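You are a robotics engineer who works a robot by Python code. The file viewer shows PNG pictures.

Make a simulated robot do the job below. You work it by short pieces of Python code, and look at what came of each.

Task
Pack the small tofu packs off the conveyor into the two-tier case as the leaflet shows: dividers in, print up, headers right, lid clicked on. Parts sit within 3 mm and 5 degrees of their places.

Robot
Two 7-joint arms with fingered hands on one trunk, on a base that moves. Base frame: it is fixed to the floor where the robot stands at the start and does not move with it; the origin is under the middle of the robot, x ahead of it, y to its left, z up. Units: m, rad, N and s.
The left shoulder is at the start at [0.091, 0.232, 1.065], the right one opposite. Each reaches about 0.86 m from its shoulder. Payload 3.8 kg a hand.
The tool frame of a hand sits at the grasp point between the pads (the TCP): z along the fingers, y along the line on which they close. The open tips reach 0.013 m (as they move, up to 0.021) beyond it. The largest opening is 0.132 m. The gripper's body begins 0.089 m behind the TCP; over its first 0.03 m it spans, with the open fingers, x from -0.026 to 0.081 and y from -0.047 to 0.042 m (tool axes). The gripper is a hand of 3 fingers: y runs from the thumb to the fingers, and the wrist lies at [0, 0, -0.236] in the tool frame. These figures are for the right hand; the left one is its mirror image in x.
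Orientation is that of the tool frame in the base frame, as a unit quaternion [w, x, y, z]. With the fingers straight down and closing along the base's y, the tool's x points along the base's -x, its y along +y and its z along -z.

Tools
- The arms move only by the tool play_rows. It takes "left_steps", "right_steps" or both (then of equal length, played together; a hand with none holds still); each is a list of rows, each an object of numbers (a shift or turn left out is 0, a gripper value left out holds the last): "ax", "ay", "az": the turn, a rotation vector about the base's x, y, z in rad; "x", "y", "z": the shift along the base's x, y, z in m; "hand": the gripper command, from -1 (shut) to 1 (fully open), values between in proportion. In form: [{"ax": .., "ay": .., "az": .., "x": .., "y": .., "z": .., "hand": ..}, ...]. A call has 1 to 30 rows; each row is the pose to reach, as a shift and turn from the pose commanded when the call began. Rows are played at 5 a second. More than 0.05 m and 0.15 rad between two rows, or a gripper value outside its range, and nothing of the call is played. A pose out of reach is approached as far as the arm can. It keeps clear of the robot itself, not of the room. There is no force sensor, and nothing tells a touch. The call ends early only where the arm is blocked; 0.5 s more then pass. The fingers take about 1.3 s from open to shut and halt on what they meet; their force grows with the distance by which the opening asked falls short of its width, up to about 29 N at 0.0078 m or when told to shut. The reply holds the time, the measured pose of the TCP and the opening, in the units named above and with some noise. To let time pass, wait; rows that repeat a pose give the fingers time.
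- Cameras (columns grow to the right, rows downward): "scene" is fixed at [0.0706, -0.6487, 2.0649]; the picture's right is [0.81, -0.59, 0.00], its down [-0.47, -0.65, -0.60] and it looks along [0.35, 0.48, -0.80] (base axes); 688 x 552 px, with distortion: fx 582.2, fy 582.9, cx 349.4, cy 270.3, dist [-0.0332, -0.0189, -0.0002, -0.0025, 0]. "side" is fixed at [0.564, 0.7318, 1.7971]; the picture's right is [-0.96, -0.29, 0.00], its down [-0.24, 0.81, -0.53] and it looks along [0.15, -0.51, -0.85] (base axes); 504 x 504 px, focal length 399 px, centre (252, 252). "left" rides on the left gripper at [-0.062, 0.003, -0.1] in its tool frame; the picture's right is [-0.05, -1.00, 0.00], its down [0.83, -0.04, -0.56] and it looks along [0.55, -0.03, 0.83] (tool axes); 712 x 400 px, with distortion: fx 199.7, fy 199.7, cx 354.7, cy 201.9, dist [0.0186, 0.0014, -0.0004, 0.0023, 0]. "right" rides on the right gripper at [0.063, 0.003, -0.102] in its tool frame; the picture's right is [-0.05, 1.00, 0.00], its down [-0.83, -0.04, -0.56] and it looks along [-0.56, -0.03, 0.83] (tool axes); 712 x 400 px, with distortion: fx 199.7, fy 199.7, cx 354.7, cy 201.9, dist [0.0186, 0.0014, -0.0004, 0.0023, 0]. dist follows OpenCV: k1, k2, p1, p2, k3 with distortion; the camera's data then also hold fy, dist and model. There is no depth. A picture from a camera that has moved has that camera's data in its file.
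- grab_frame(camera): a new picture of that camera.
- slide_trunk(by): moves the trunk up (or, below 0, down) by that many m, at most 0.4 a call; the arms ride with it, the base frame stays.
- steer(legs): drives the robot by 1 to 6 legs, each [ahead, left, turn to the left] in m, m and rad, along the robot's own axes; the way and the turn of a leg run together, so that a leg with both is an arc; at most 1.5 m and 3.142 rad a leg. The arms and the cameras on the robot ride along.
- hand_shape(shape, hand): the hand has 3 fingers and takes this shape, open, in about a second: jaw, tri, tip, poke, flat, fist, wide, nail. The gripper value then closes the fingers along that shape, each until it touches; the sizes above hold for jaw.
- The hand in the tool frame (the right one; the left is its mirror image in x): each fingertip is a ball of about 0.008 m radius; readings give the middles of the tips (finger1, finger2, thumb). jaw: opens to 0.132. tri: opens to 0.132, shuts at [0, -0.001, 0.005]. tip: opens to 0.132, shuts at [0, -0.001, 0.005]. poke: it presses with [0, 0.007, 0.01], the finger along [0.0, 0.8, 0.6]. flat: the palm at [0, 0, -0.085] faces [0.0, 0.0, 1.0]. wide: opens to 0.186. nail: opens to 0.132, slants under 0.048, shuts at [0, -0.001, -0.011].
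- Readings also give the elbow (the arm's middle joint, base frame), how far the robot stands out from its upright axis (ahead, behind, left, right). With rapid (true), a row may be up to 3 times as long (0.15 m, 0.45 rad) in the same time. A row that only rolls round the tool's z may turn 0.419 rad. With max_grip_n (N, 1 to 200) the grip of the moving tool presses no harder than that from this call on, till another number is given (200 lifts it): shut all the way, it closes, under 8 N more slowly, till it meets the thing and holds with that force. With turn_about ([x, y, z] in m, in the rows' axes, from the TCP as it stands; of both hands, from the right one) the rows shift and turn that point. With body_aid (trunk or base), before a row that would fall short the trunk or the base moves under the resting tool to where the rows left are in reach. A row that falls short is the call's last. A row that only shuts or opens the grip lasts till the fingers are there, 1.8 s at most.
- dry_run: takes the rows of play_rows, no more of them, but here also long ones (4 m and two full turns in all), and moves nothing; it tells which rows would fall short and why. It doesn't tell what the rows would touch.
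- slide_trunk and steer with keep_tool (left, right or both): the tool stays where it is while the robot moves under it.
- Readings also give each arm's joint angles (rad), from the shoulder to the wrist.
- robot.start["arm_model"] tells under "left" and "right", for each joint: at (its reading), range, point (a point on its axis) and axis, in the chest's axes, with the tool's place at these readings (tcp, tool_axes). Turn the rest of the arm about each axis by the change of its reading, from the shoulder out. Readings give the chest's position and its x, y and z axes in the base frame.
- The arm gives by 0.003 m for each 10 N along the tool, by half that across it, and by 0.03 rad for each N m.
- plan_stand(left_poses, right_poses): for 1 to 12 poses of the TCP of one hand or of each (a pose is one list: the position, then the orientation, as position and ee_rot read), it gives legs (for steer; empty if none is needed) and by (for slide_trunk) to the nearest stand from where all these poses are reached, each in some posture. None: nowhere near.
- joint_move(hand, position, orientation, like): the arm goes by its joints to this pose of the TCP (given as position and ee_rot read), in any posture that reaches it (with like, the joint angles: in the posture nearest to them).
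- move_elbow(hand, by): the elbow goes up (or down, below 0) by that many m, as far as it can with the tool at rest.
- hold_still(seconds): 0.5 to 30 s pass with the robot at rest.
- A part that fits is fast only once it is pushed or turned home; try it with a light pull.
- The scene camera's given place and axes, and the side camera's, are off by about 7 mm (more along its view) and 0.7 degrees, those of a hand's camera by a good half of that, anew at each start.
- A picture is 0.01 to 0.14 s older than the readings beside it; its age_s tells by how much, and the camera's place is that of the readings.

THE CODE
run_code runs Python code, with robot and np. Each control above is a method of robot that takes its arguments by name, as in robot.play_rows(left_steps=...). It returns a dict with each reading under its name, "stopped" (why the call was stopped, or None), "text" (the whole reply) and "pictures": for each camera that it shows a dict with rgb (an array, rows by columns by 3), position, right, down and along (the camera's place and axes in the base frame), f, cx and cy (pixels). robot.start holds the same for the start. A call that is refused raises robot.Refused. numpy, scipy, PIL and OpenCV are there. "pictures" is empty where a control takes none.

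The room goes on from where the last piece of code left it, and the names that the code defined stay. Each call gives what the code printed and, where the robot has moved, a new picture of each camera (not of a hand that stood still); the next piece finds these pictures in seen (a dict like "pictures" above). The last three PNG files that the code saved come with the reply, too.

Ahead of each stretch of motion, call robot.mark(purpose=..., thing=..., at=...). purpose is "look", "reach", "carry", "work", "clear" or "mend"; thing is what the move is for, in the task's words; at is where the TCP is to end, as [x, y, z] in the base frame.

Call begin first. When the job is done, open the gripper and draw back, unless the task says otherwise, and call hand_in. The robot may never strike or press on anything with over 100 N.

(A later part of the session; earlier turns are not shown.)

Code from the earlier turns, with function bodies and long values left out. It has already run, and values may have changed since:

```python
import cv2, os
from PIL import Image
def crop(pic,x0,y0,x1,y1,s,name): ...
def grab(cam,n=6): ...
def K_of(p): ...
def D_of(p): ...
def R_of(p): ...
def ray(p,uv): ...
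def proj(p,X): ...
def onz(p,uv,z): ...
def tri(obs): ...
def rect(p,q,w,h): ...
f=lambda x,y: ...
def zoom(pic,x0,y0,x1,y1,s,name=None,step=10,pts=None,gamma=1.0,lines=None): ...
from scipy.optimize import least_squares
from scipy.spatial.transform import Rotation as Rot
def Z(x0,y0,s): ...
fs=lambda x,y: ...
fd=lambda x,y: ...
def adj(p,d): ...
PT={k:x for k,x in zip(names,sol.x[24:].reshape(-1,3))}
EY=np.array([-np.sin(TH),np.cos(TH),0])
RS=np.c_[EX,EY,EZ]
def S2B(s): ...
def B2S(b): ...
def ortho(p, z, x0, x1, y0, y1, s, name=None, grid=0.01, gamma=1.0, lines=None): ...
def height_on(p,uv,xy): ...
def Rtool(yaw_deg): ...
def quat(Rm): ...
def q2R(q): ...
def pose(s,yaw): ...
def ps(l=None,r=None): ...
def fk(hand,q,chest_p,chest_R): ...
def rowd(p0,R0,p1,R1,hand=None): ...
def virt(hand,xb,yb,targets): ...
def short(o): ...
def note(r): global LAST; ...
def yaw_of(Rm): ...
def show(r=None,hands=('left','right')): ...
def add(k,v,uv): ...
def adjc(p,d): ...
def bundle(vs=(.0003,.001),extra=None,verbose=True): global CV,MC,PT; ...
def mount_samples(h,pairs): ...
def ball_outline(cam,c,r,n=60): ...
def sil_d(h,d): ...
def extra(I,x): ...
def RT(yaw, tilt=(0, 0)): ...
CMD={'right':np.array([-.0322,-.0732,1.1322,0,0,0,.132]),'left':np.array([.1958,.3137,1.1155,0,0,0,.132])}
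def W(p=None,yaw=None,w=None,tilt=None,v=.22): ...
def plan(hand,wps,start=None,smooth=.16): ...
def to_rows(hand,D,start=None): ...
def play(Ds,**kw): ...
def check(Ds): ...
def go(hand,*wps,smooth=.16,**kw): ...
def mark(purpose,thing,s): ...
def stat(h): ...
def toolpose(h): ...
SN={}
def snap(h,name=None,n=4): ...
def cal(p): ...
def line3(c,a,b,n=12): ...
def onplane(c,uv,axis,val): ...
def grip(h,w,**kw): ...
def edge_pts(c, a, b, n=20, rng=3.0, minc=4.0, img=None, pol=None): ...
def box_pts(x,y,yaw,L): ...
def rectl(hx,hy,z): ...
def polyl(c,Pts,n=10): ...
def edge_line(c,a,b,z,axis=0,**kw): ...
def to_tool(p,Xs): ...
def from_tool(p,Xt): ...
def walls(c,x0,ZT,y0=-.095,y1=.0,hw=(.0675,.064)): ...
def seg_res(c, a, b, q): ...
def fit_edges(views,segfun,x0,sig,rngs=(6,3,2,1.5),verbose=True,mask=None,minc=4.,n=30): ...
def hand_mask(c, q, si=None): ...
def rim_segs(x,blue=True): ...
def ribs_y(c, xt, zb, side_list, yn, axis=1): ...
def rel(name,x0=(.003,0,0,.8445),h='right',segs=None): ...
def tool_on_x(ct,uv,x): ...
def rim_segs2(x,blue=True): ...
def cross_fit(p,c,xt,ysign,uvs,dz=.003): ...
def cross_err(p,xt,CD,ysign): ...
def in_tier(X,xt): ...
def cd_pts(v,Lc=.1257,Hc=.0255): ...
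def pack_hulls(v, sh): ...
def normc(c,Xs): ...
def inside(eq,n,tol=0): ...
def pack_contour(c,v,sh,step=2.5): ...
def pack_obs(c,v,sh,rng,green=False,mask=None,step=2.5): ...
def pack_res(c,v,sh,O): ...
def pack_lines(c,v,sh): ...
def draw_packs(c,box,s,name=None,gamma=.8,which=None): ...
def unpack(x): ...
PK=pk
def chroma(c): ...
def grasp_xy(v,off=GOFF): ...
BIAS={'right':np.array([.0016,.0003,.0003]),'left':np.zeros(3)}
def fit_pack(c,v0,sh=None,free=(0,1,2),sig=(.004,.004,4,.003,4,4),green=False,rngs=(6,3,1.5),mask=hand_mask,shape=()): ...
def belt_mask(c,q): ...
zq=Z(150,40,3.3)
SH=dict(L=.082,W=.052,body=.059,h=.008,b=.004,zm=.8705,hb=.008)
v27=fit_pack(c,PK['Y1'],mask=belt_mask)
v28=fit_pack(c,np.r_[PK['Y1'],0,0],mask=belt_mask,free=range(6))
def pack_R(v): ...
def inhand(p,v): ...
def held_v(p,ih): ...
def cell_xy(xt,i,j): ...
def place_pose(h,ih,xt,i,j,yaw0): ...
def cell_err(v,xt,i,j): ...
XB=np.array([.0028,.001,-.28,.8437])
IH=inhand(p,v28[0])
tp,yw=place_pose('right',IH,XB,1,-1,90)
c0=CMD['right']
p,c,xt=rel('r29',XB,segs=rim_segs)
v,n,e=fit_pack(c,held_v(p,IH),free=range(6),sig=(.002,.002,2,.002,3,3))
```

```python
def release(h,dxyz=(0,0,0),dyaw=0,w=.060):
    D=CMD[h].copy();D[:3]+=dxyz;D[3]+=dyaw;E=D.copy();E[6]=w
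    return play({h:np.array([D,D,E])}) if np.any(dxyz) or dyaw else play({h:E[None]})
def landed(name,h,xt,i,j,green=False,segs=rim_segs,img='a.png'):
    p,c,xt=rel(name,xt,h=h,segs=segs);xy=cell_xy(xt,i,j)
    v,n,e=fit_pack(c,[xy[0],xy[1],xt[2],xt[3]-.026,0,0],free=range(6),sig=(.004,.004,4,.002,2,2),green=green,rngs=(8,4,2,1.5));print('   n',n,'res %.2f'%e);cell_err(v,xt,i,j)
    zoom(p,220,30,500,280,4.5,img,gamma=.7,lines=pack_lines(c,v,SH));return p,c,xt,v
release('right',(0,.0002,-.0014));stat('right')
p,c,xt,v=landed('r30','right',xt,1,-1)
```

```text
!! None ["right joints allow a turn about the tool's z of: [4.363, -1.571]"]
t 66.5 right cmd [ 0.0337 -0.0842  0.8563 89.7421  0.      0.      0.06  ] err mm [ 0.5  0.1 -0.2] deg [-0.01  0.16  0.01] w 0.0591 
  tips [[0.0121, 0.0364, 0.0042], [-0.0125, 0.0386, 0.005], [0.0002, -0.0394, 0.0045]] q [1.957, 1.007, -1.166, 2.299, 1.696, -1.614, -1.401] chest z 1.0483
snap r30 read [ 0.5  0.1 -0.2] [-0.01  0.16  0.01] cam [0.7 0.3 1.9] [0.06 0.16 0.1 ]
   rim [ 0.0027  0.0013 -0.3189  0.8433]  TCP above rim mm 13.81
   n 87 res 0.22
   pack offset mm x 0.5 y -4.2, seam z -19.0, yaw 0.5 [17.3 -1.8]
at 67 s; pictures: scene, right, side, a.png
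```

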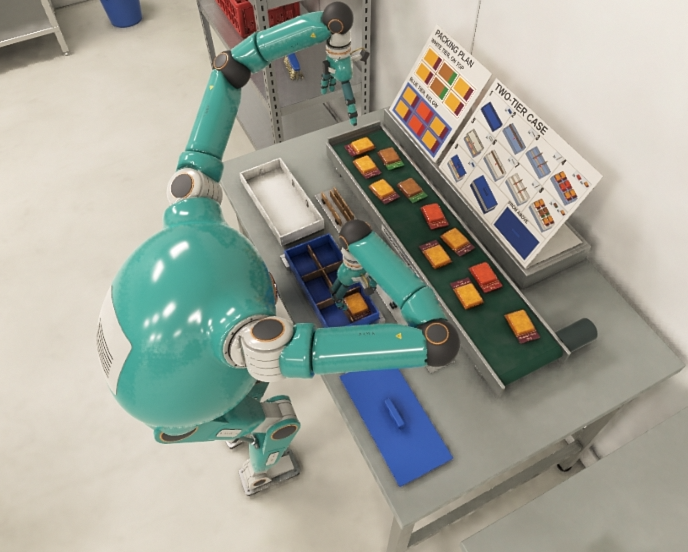

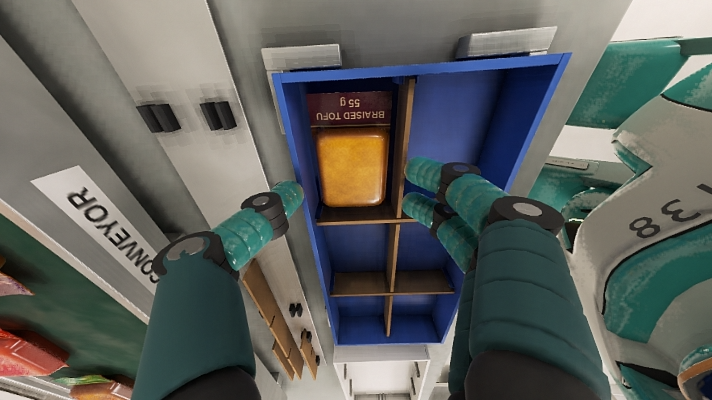

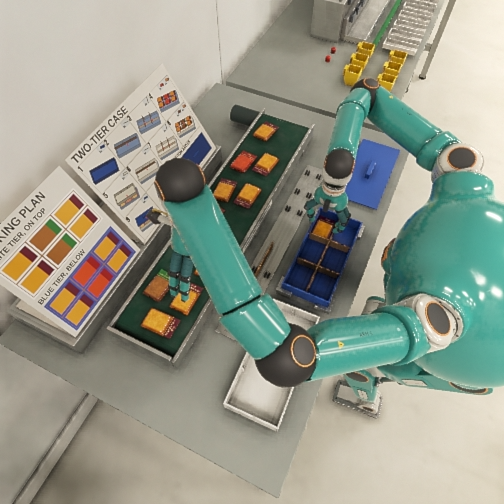

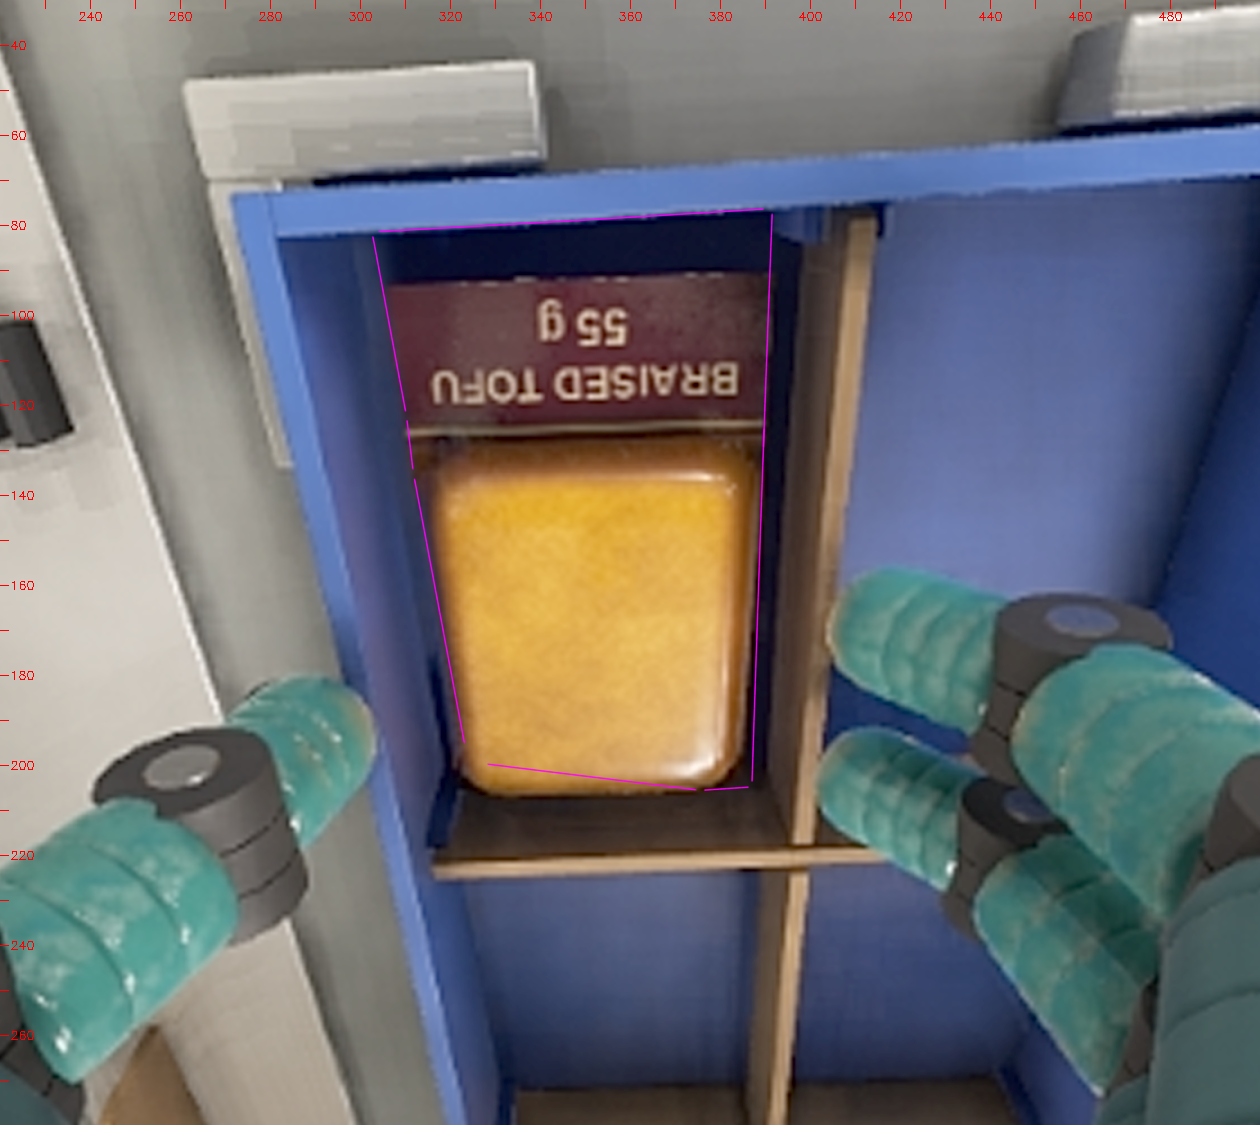

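```python
MODE='belt'
def chroma(c):
    key='chr_'+MODE
    if key not in c:
        im=c['rgb'].astype(np.float32);R_,G_,B_=im[...,0],im[...,1],im[...,2]
        if MODE=='belt':a=np.dstack([(R_-G_*.75-B_*.25)*1.2,(G_-B_)*.8,im.mean(2)*.4])
        elif MODE=='blue':
            f=np.sqrt(R_+2)*14-np.sqrt(B_+2)*4;a=np.dstack([f,np.sqrt(G_+2)*14,-np.sqrt(B_+2)*6])
        else:a=np.dstack([(R_*.3-B_*.8-G_*.2)*1.2,G_*.2-B_*.5,-R_*.4])
        c[key]=a
    return c[key]
def landed(name,h,xt,i,j,green=False,segs=rim_segs,img='a.png',mode='blue',again=False):
    global MODE
    if again:p=SN[name];c=cal(p)
    else:p,c,xt=rel(name,xt,h=h,segs=segs)
    xy=cell_xy(xt,i,j);MODE=mode
    v,n,e=fit_pack(c,[xy[0],xy[1],xt[2],xt[3]-.026,0,0],free=range(6),sig=(.004,.004,4,.001,1,1),green=green,rngs=(6,3,1.5));MODE='belt'
    print('   n',n,'res %.2f'%e);cell_err(v,xt,i,j)
    zoom(p,220,30,500,280,4.5,img,gamma=.7,lines=pack_lines(c,v,SH));return p,c,xt,v
p,c,xt,v=landed('r30','right',xt,1,-1,again=True)
zq=Z(220,30,4.5);print(in_tier(onplane(c,[zq(386,286),zq(772,272),zq(408,435),zq(764,423)],2,xt[3]-.026),xt))
```

```text
n 118 res 0.11
   pack offset mm x 0.0 y 2.4, seam z -24.6, yaw -1.1 [-0.  -0.5]
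[[  57.957  -133.657   -26.    ]
 [   5.9679 -132.6948  -26.    ]
 [  58.2717 -114.4753  -26.    ]
 [   6.0123 -113.5194  -26.    ]]
at 67 s; pictures: a.png
```

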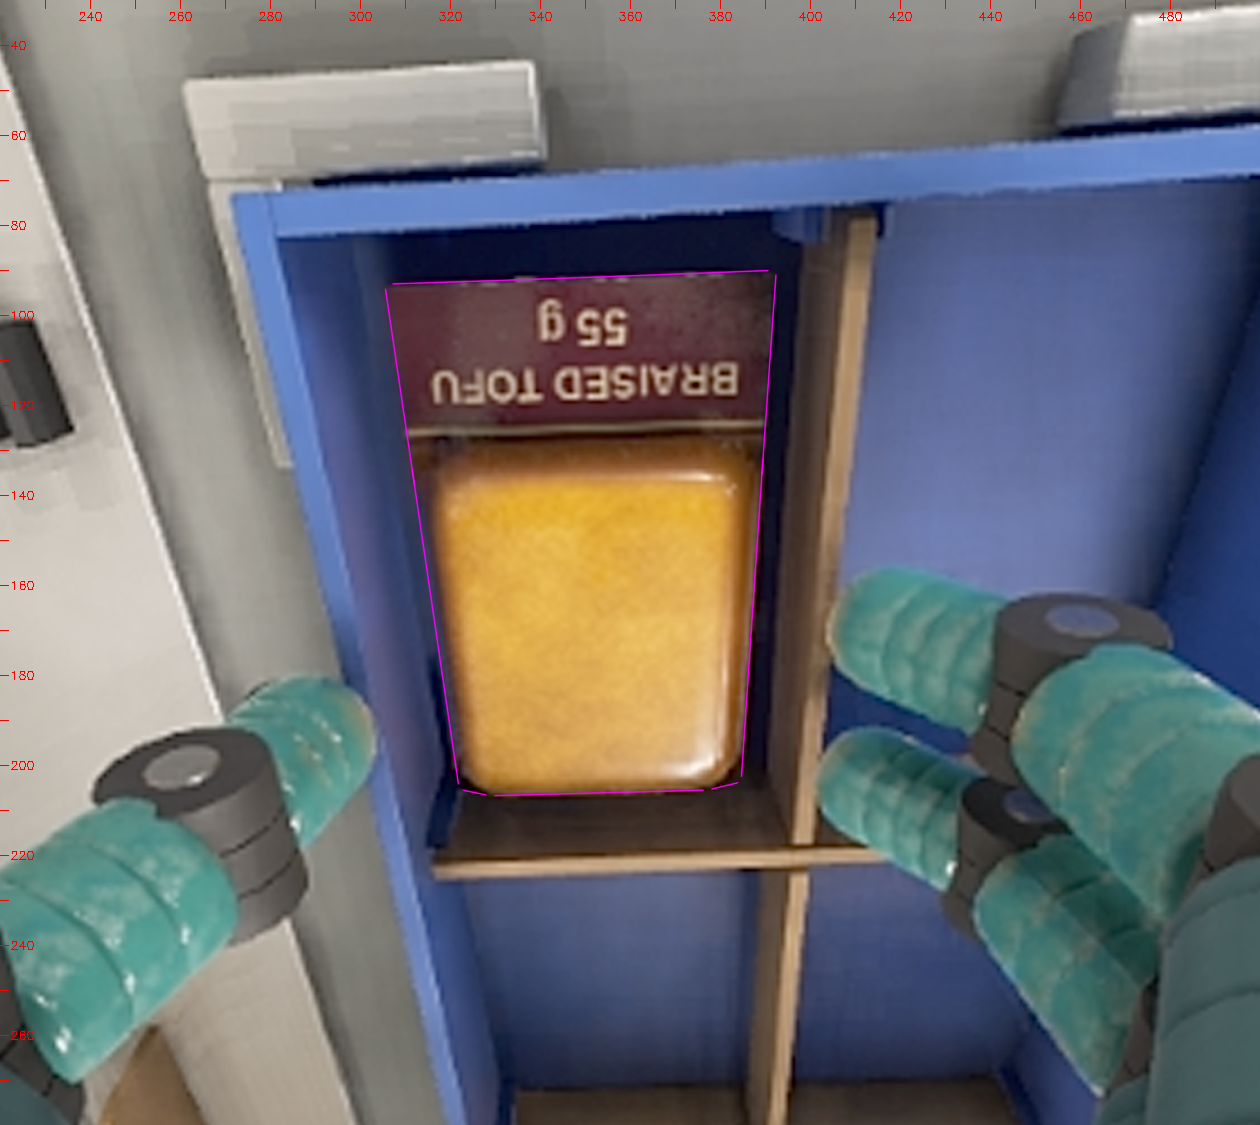

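```python
c0=CMD['right'].copy()
mark('work','yellow tofu pack',[c0[0]-.002,c0[1]-.0027,.838])
grip('right',.003)
go('right',W([c0[0]-.002,c0[1]+.001,.8378],v=.04),smooth=.1);stat('right')
p,c,xt,v=landed('r31','right',xt,1,-1)
```

```text
!! None ["right joints allow a turn about the tool's z of: [4.363, -1.571]"]
!! None ["right joints allow a turn about the tool's z of: [4.363, -1.571]"]
t 71.4 right cmd [ 0.0317 -0.0832  0.8378 89.7421  0.      0.      0.003 ] err mm [0.3 1.6 1.8] deg [0.   0.   0.09] w 0.0032 
  tips [[0.0118, 0.0092, 0.0056], [-0.0114, 0.0085, 0.0049], [0.0004, -0.0109, 0.0039]] q [1.925, 0.991, -1.19, 2.306, 1.646, -1.599, -1.391] chest z 1.0484
snap r31 read [0.3 1.6 1.8] [0.   0.   0.09] cam [1.9 1.2 3. ] [0.01 0.06 0.16]
   rim [ 0.0027  0.0018 -0.272   0.8429]  TCP above rim mm -2.73
   n 87 res 0.21
   pack offset mm x 0.2 y 2.2, seam z -23.2, yaw -0.3 [ 9.8 -2.7]
at 71 s; pictures: scene, right, side, a.png
```

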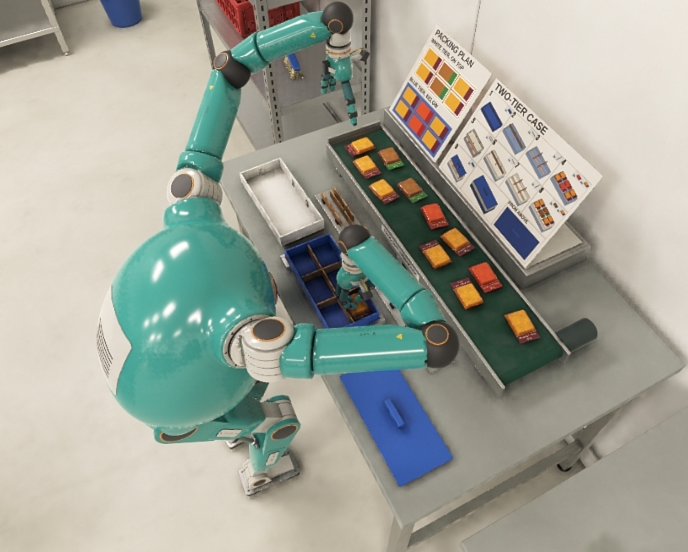

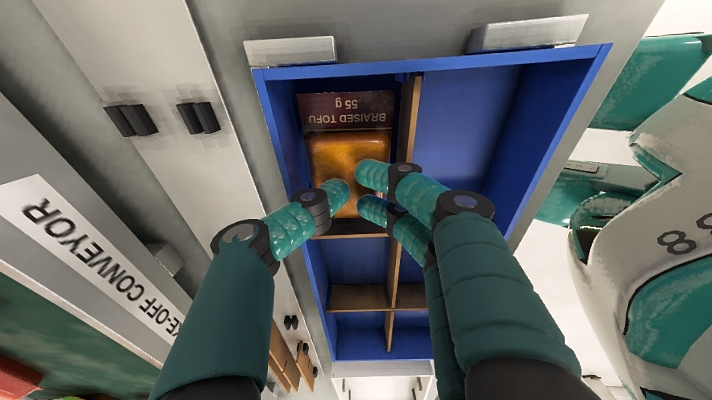

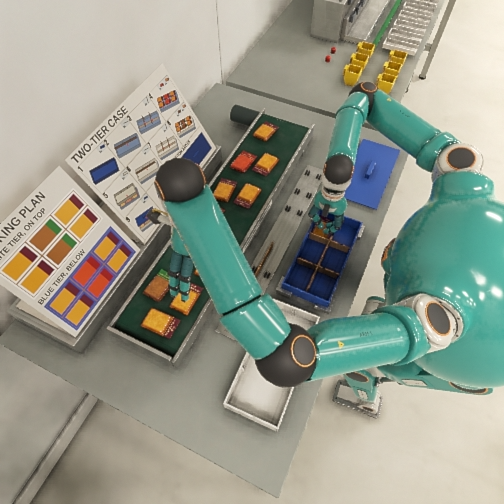

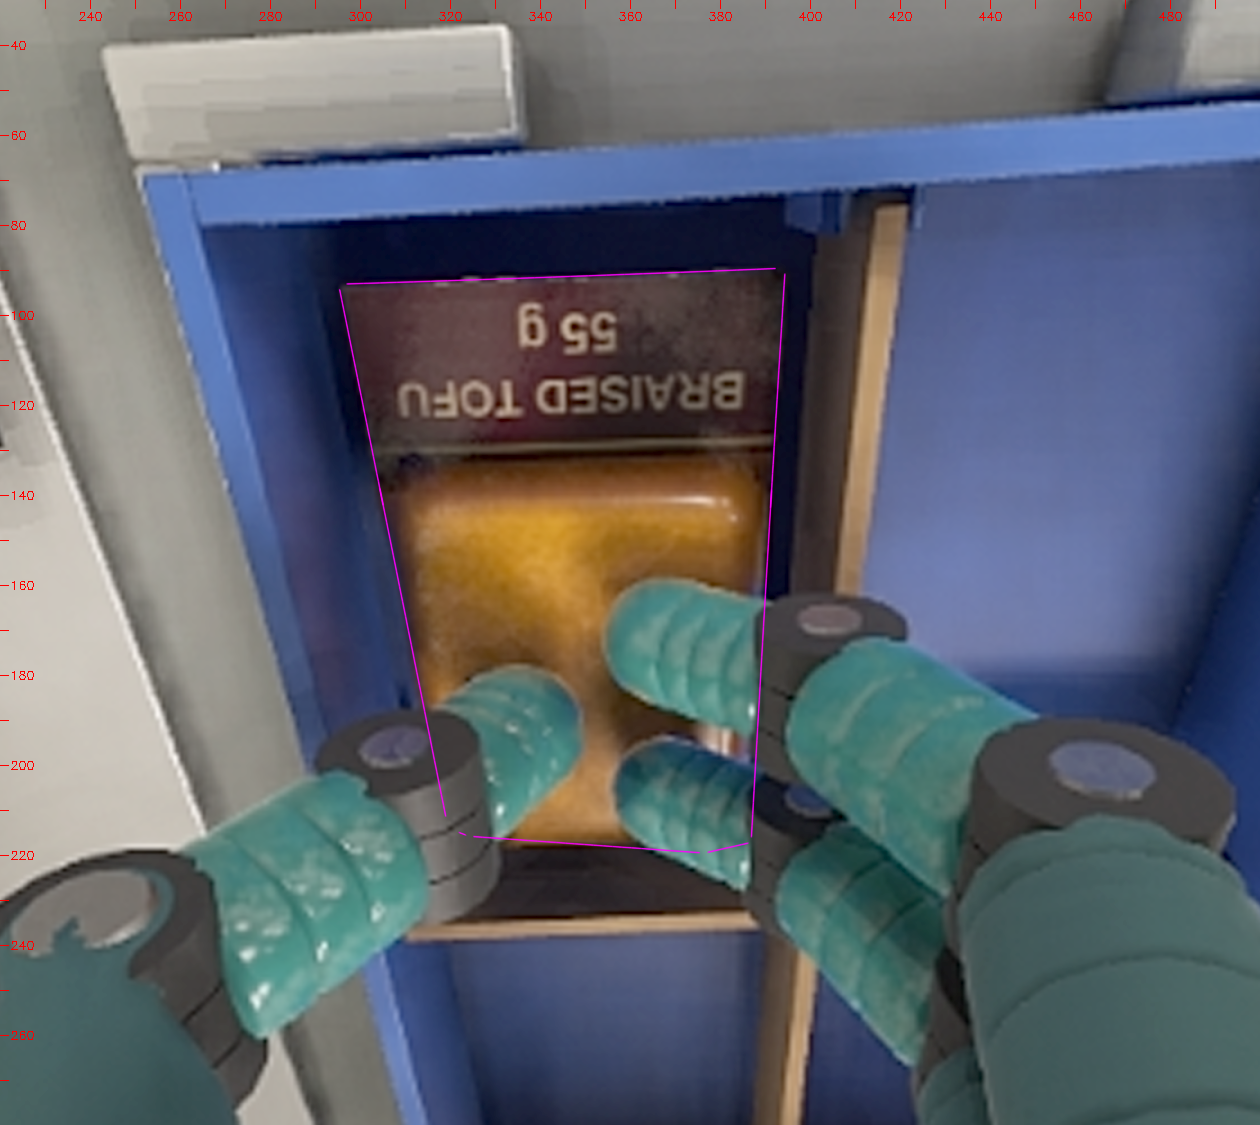

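```python
SH.update(h=.009,hb=.009,b=.0045)
def landed(name,h,xt,i,j,green=False,segs=rim_segs,img='a.png',mode='blue',again=False):
    global MODE
    if again:p=SN[name];c=cal(p)
    else:p,c,xt=rel(name,xt,h=h,segs=segs)
    xy=cell_xy(xt,i,j);MODE=mode
    v,n,e=fit_pack(c,[xy[0],xy[1],xt[2],xt[3]-.0248],free=range(4),sig=(.004,.004,4,.0003),green=green,rngs=(6,3,1.5));MODE='belt'
    print('   n',n,'res %.2f'%e);cell_err(v,xt,i,j)
    zoom(p,220,30,500,280,4,img,gamma=.7,lines=pack_lines(c,v,SH));return p,c,xt,v
landed('r31','right',xt,1,-1,again=True)
c0=CMD['right'].copy()
go('right',W([c0[0],c0[1]-.003,c0[2]],v=.01),smooth=.08);stat('right')
p,c,xt,v=landed('r32','right',xt,1,-1)
```

```text
n 75 res 0.16
   pack offset mm x -0.1 y 2.5, seam z -24.6, yaw -0.9 []
!! None ["right joints allow a turn about the tool's z of: [4.363, -1.571]"]
t 72.5 right cmd [ 0.0317 -0.0862  0.8378 89.7421  0.      0.      0.003 ] err mm [1.1 1.9 1.7] deg [ 0.17 -0.15  0.17] w 0.0037 
  tips [[0.0118, 0.0092, 0.0056], [-0.0114, 0.0085, 0.0049], [-0.0006, -0.0084, 0.0046]] q [1.92, 1.004, -1.187, 2.311, 1.642, -1.595, -1.398] chest z 1.0484
snap r32 read [1.1 1.9 1.7] [ 0.17 -0.15  0.17] cam [2.3 1.1 3.2] [ 0.19 -0.1   0.14]
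   rim [ 0.0024  0.0008 -0.2668  0.8433]  TCP above rim mm -3.08
   n 75 res 0.20
   pack offset mm x -0.1 y 2.3, seam z -24.7, yaw -0.9 []
at 72 s; pictures: scene, side, a.png
```

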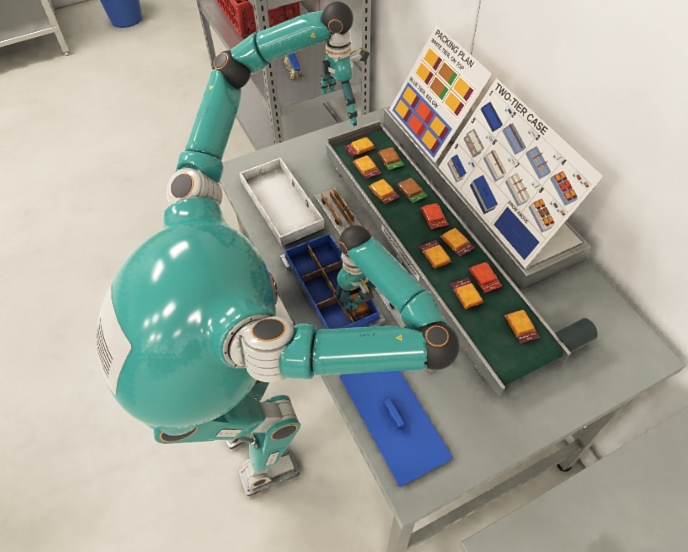

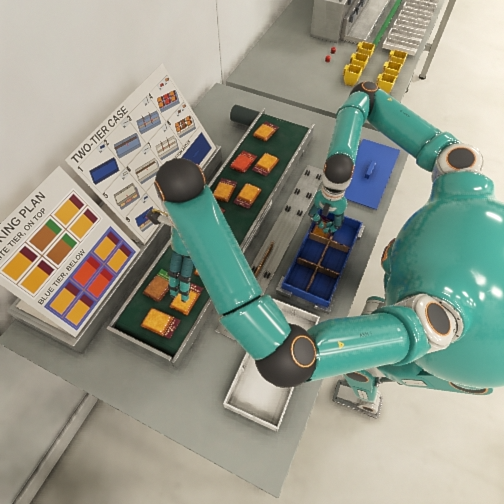

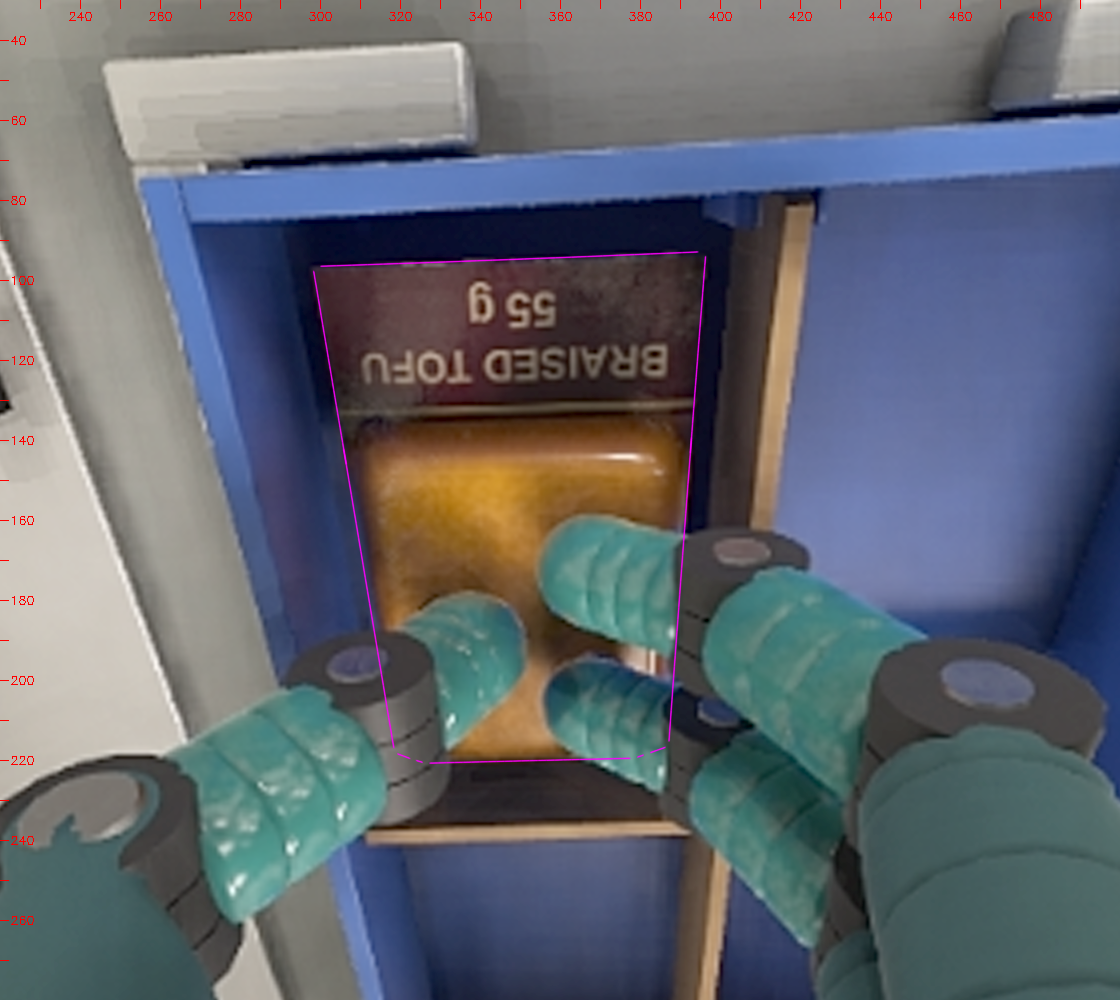

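```python
c0=CMD['right'].copy()
go('right',W([c0[0],c0[1]-.003,c0[2]],v=.012),smooth=.08);stat('right')
p,c,xt,v=landed('r33','right',xt,1,-1)
Image.fromarray(np.hstack([zoom(SN[k],235,25,435,245,2.4,gamma=.7) for k in('r31','r32','r33')])).save('b.png')
```

```text
!! None ["right joints allow a turn about the tool's z of: [4.363, -1.571]"]
t 73.6 right cmd [ 0.0317 -0.0892  0.8378 89.7421  0.      0.      0.003 ] err mm [1.5 1.8 1.9] deg [ 0.17 -0.15  0.17] w 0.0022 
  tips [[0.0117, 0.0096, 0.0048], [-0.0118, 0.0106, 0.0063], [0.0004, -0.0102, 0.0039]] q [1.918, 1.014, -1.183, 2.318, 1.646, -1.595, -1.403] chest z 1.0483
snap r33 read [1.5 1.8 1.9] [ 0.17 -0.15  0.17] cam [2.  1.7 3.8] [ 0.22 -0.17  0.23]
   rim [ 0.0033  0.0014 -0.2374  0.843 ]  TCP above rim mm -2.33
   n 68 res 0.11
   pack offset mm x -0.2 y 2.3, seam z -25.5, yaw -1.3 []
at 74 s; pictures: scene, right, side, a.png, b.png
```

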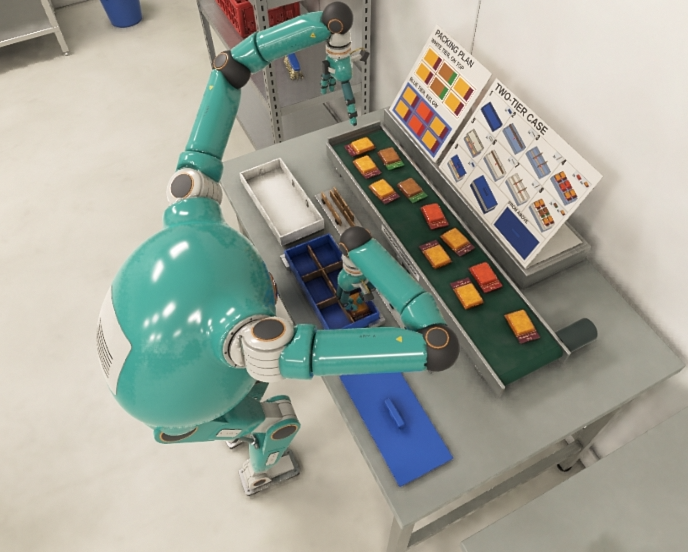

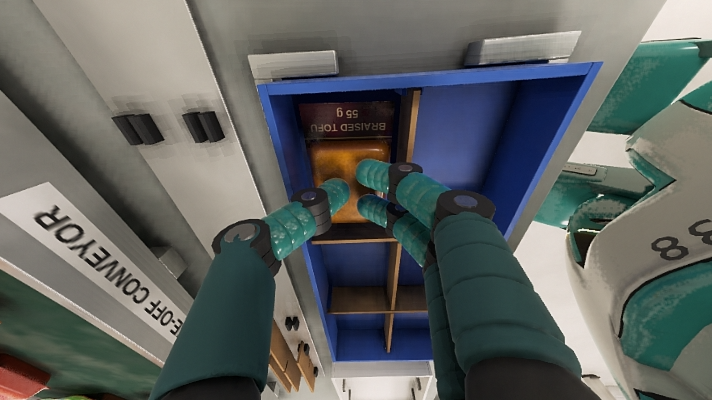

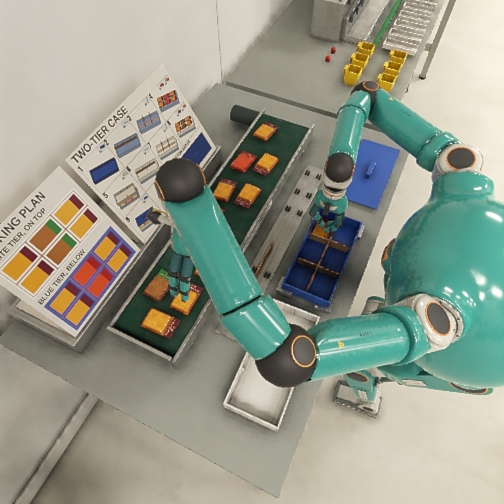

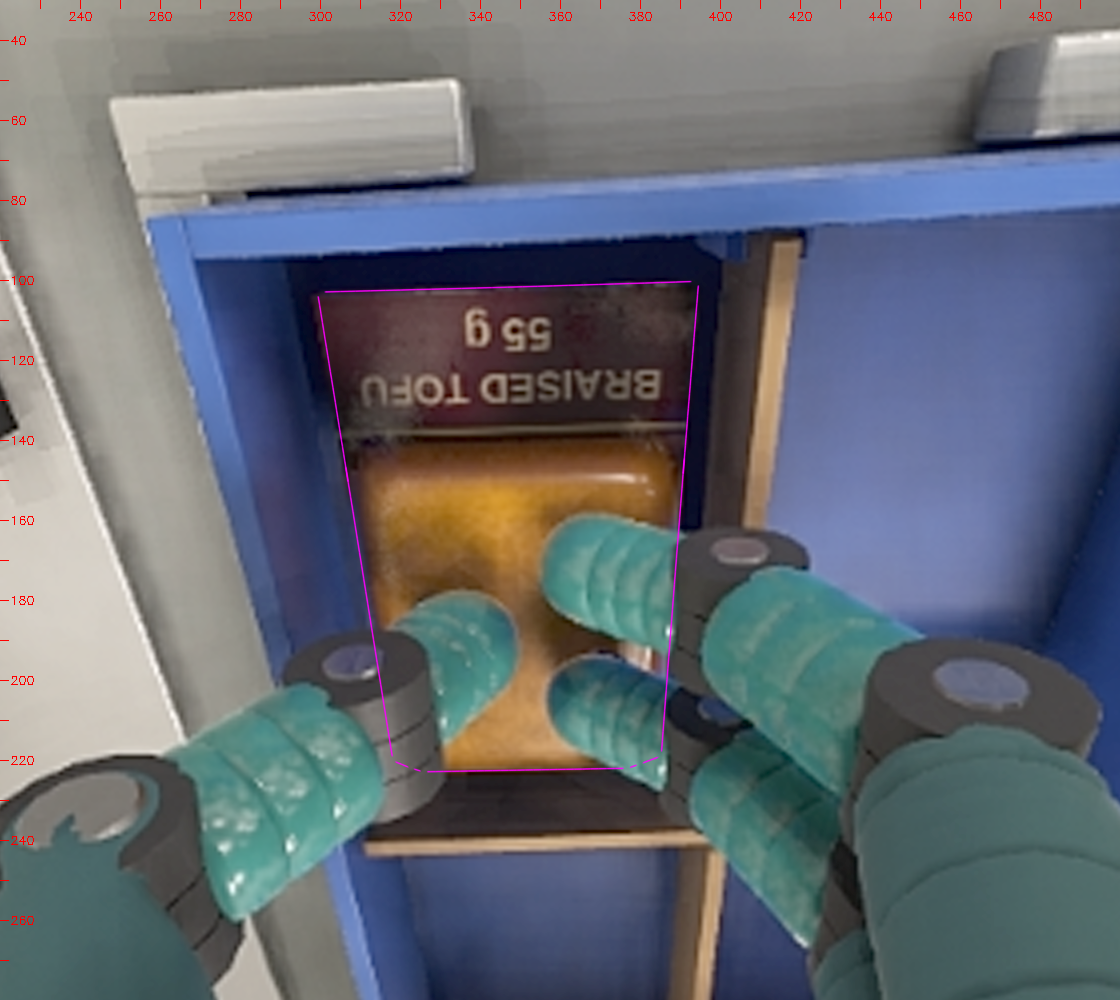

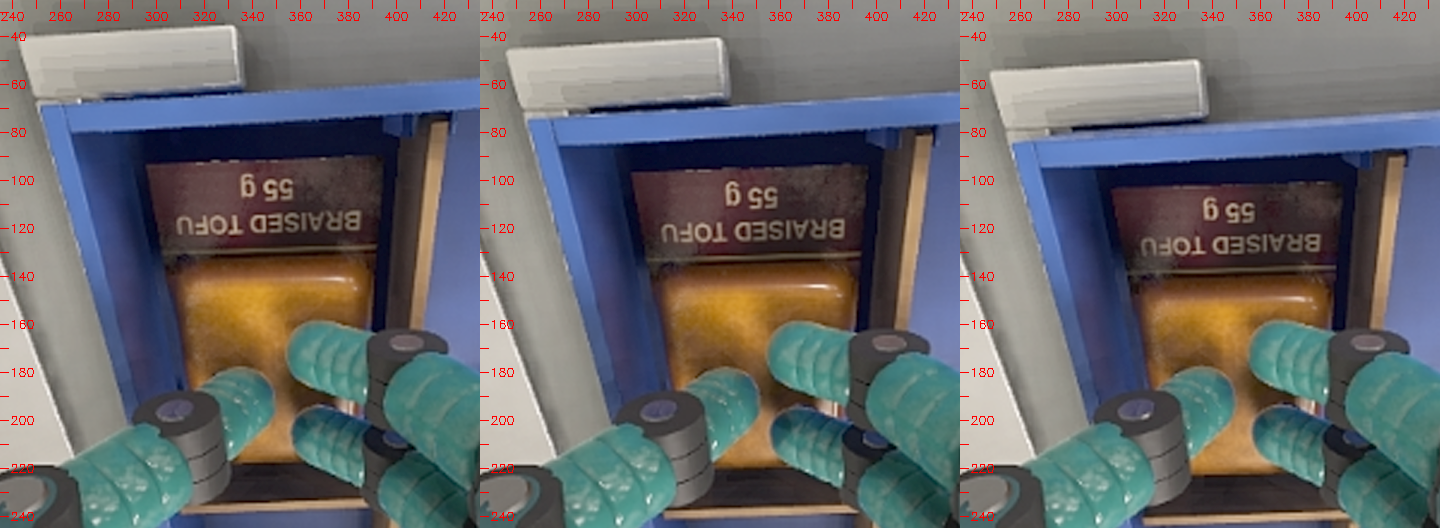

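```python
# plane of the leaflet from its measured corners
A_=np.array([PT[k] for k in('P1','P2','P3','P4','P5')]);m_=A_.mean(0);n_=np.linalg.svd(A_-m_)[2][2]
u_=-EY;u_=u_-n_*(u_@n_);u_/=np.linalg.norm(u_);v_=np.cross(n_,u_);v_*=-np.sign(v_[2])
def plan_view(c,s=4500):
    U,V=np.meshgrid(np.arange(int(.30*s))/s-.28,np.arange(int(.13*s))/s-.015)
    X=PT['P4']+U[...,None]*u_+V[...,None]*v_;uv=proj(c,X.reshape(-1,3)).reshape(*U.shape,2).astype(np.float32)
    return cv2.remap(c['rgb'],uv[...,0],uv[...,1],cv2.INTER_LANCZOS4)
Image.fromarray(np.vstack([plan_view(CV['scene']),plan_view(CV['side'])])).save('a.png')
```

```text
at 74 s; pictures: a.png
```

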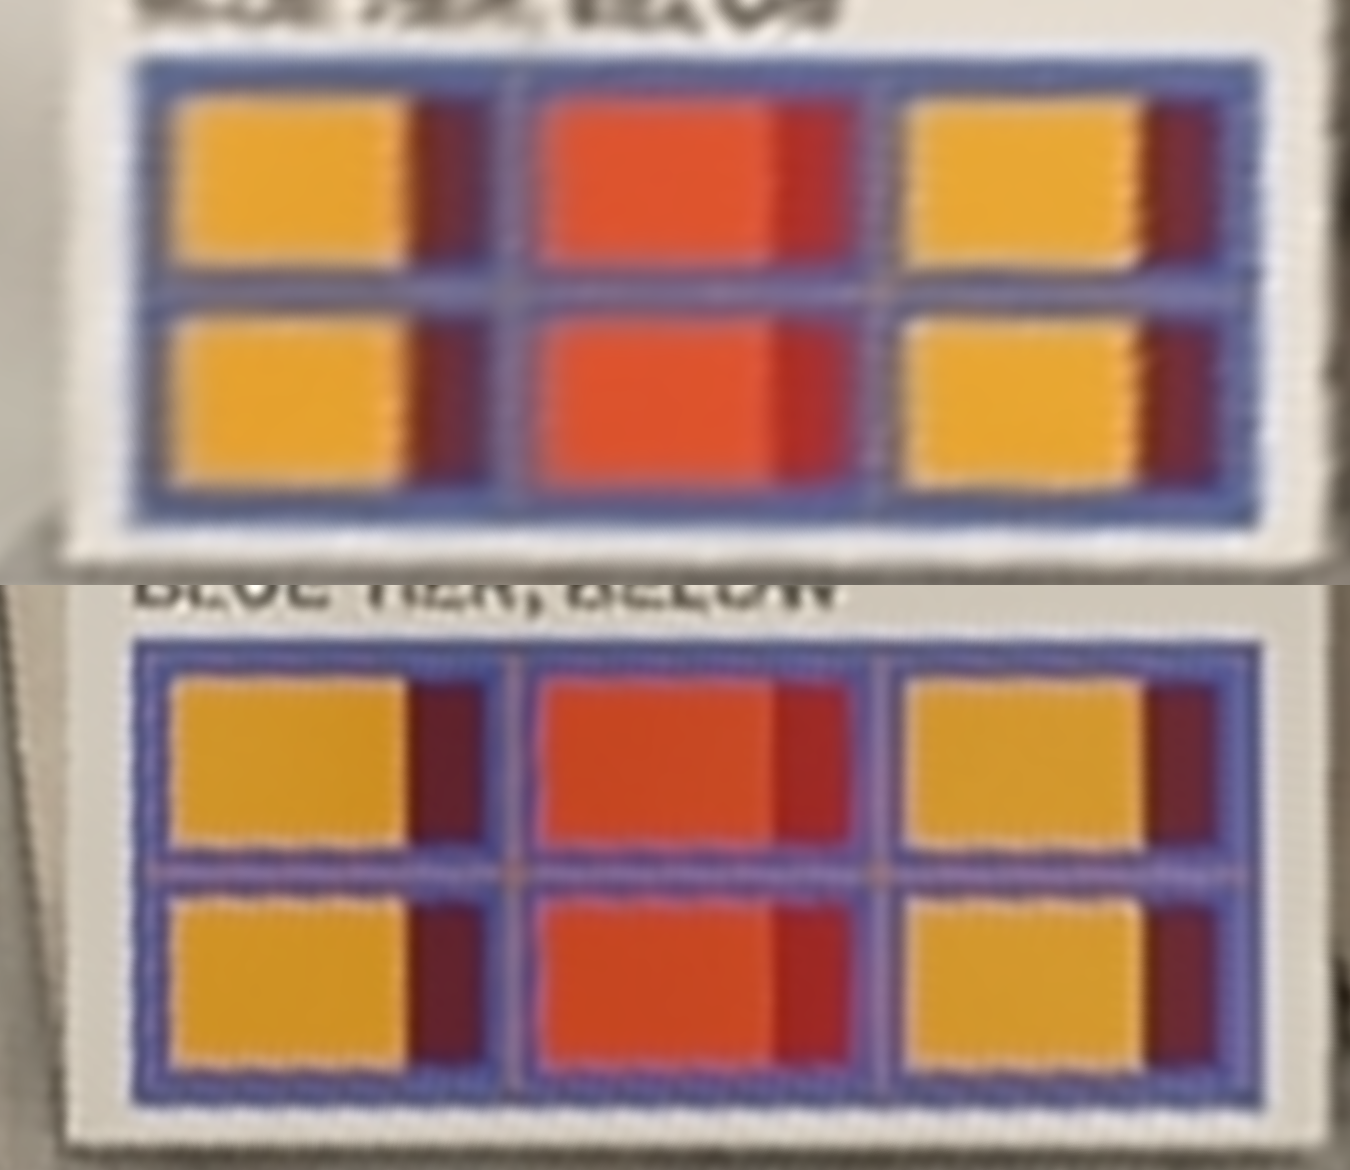

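```python
c0=CMD['right'].copy()
go('right',W([c0[0],c0[1],c0[2]-.0035],v=.015),W([c0[0],c0[1]-.004,c0[2]-.0035],v=.012),smooth=.06);stat('right')
p,c,xt,v=landed('r34','right',xt,1,-1)
Image.fromarray(np.hstack([zoom(SN[k],235,25,435,245,3.4,gamma=.7) for k in('r33','r34')])).save('b.png')
```

```text
!! None ["right joints allow a turn about the tool's z of: [4.363, -1.571]"]
t 74.7 right cmd [ 0.0317 -0.0932  0.8343 89.7421  0.      0.      0.003 ] err mm [1.9 3.2 5.2] deg [ 0.19 -0.31  0.17] w 0.0045 
  tips [[0.0122, 0.0088, 0.005], [-0.012, 0.0103, 0.0052], [0.0003, -0.0097, 0.004]] q [1.911, 1.023, -1.183, 2.321, 1.642, -1.593, -1.408] chest z 1.0497
snap r34 read [1.9 3.2 5.2] [ 0.19 -0.31  0.17] cam [2.1 3.2 6.3] [ 0.37 -0.13  0.17]
   rim [ 0.003   0.0007 -0.2679  0.843 ]  TCP above rim mm -2.93
   n 79 res 0.16
   pack offset mm x -0.3 y 2.1, seam z -25.6, yaw -0.9 []
at 75 s; pictures: scene, side, a.png, b.png
```

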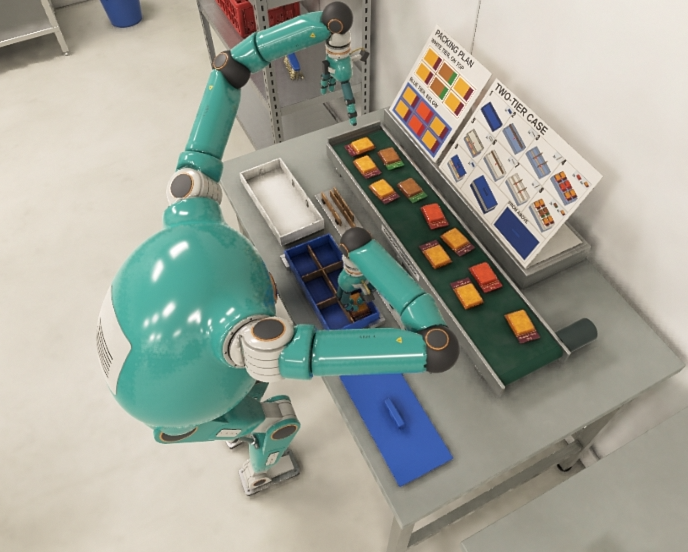

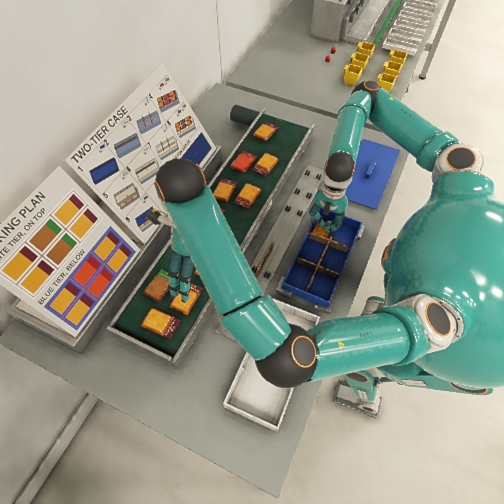

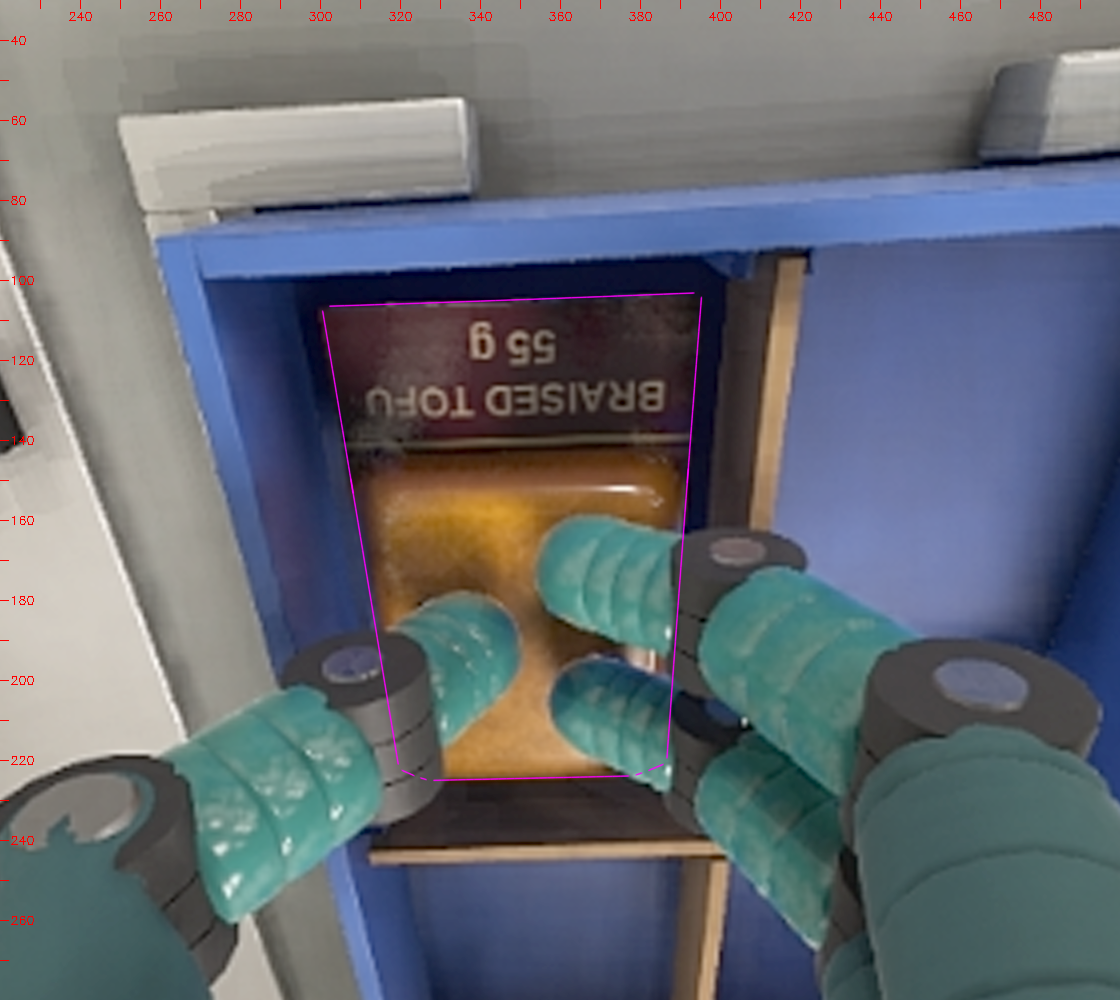

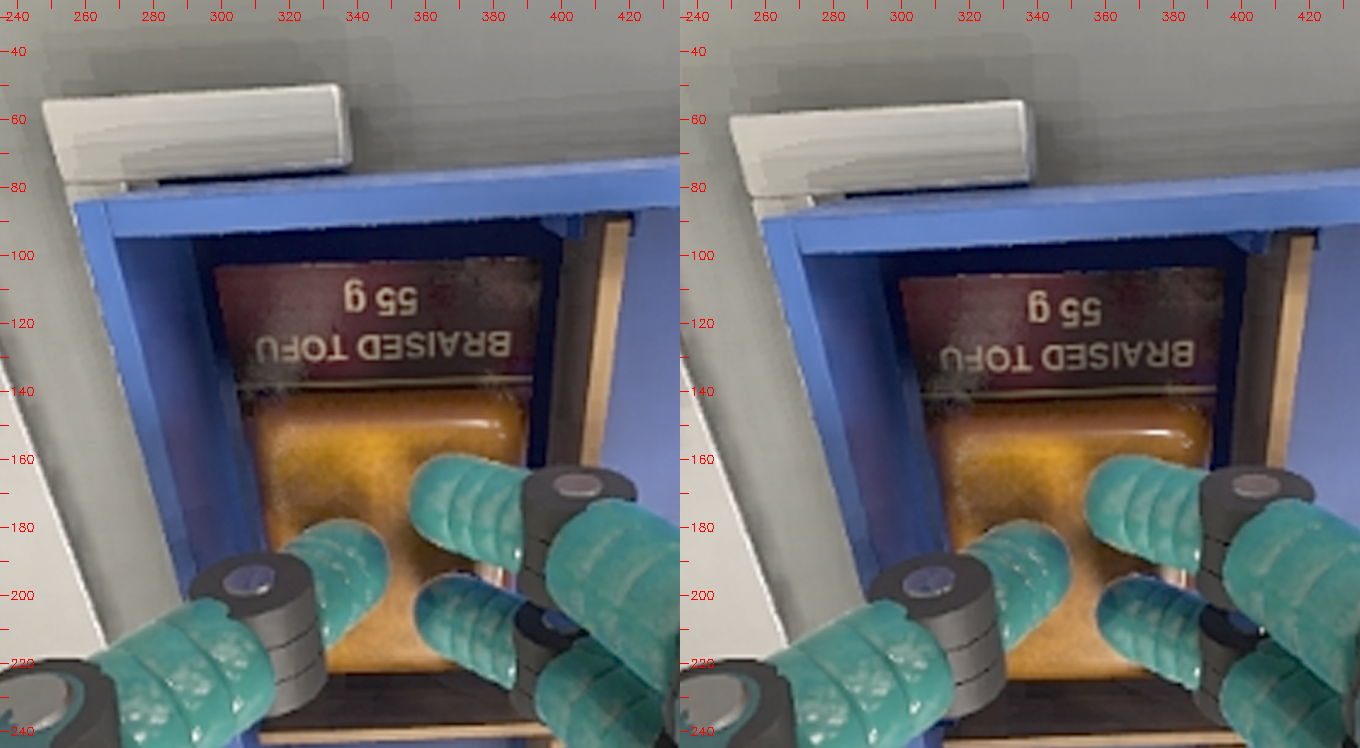

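```python
import io,contextlib
_play=play
def play(Ds,**kw):
    buf=io.StringIO()
    try:
        with contextlib.redirect_stdout(buf):r=_play(Ds,**kw)
    finally:
        for l in buf.getvalue().split('\n'):
            if l and not(l.startswith('!! None') and l.count('joints allow')==l.count('",')+l.count("',")+1):print(l)
    return r
NAME={'Y':'yellow tofu pack','R':'red tofu pack','B':'brown tofu pack'}
ZG=.882
def hand_yaw(h,k):
    a=PK[k][2]+(90 if h=='right' else -90)
    return a-360 if a>135 else a
def reach_pack(h,k,off=.005,zg=None,lift=.89,extra=None,wpre=.060):
    zg=zg or ZG;g=grasp_xy(PK[k],off)-np.array([.0012,.0003])*(h=='right')-BIAS[h][:2]*(h=='left');yw=hand_yaw(h,k);c0=CMD[h].copy()
    mark('reach',NAME[k[0]],[g[0],g[1],zg])
    d=np.r_[g,0]-np.r_[c0[:2],0];Ld=np.linalg.norm(d);d/=Ld
    wps=[W([c0[0],c0[1],lift],v=.15),W(np.r_[g,.918]-d*.02,yw,wpre,tilt=(0,0)),W([g[0],g[1],.908],v=.12),W([g[0],g[1],zg],v=.08)]
    Ds={h:plan(h,wps)}
    if extra:Ds.update(extra)
    check(Ds);play(Ds);stat(h)
    p=snap(h,k+'_pre');c=cal(p);v,n,e=fit_pack(c,np.r_[PK[k][:3],.8712],mask=belt_mask,free=range(4),sig=(.004,.004,4,.001),green=k[0]=='B')
    ih=inhand(p,v);print('   pack in tool mm',np.round(ih[0]*1000,1),'yaw diff %.1f'%((v[2]+(90 if h=='right' else -90)-yaw_of(p['tool'][1])+180)%360-180),n,round(e,2))
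    zoom(p,230,50,480,280,3.5,'a.png',lines=pack_lines(c,v,SH));return p,c,v
p,c,v=reach_pack('right','Y2')
```

```text
t 78.2 right cmd [ 0.3429 -0.3455  0.882  80.7902  0.      0.      0.06  ] err mm [3.  0.3 0.3] deg [ 0.24 -0.08  0.23] w 0.0582 
  tips [[0.0118, 0.0371, 0.0057], [-0.0124, 0.0374, 0.0054], [-0.0001, -0.0387, 0.0039]] q [1.939, 1.019, -1.136, 0.819, 1.525, -1.709, -2.747] chest z 1.0526
snap Y2_pre read [3.  0.3 0.3] [ 0.24 -0.08  0.23] cam [4.3 1.2 1.7] [0.33 0.01 0.12]
   pack in tool mm [ 5.8  0.7 12.2] yaw diff 0.1 133 0.21
at 78 s; pictures: scene, right, side, a.png
```

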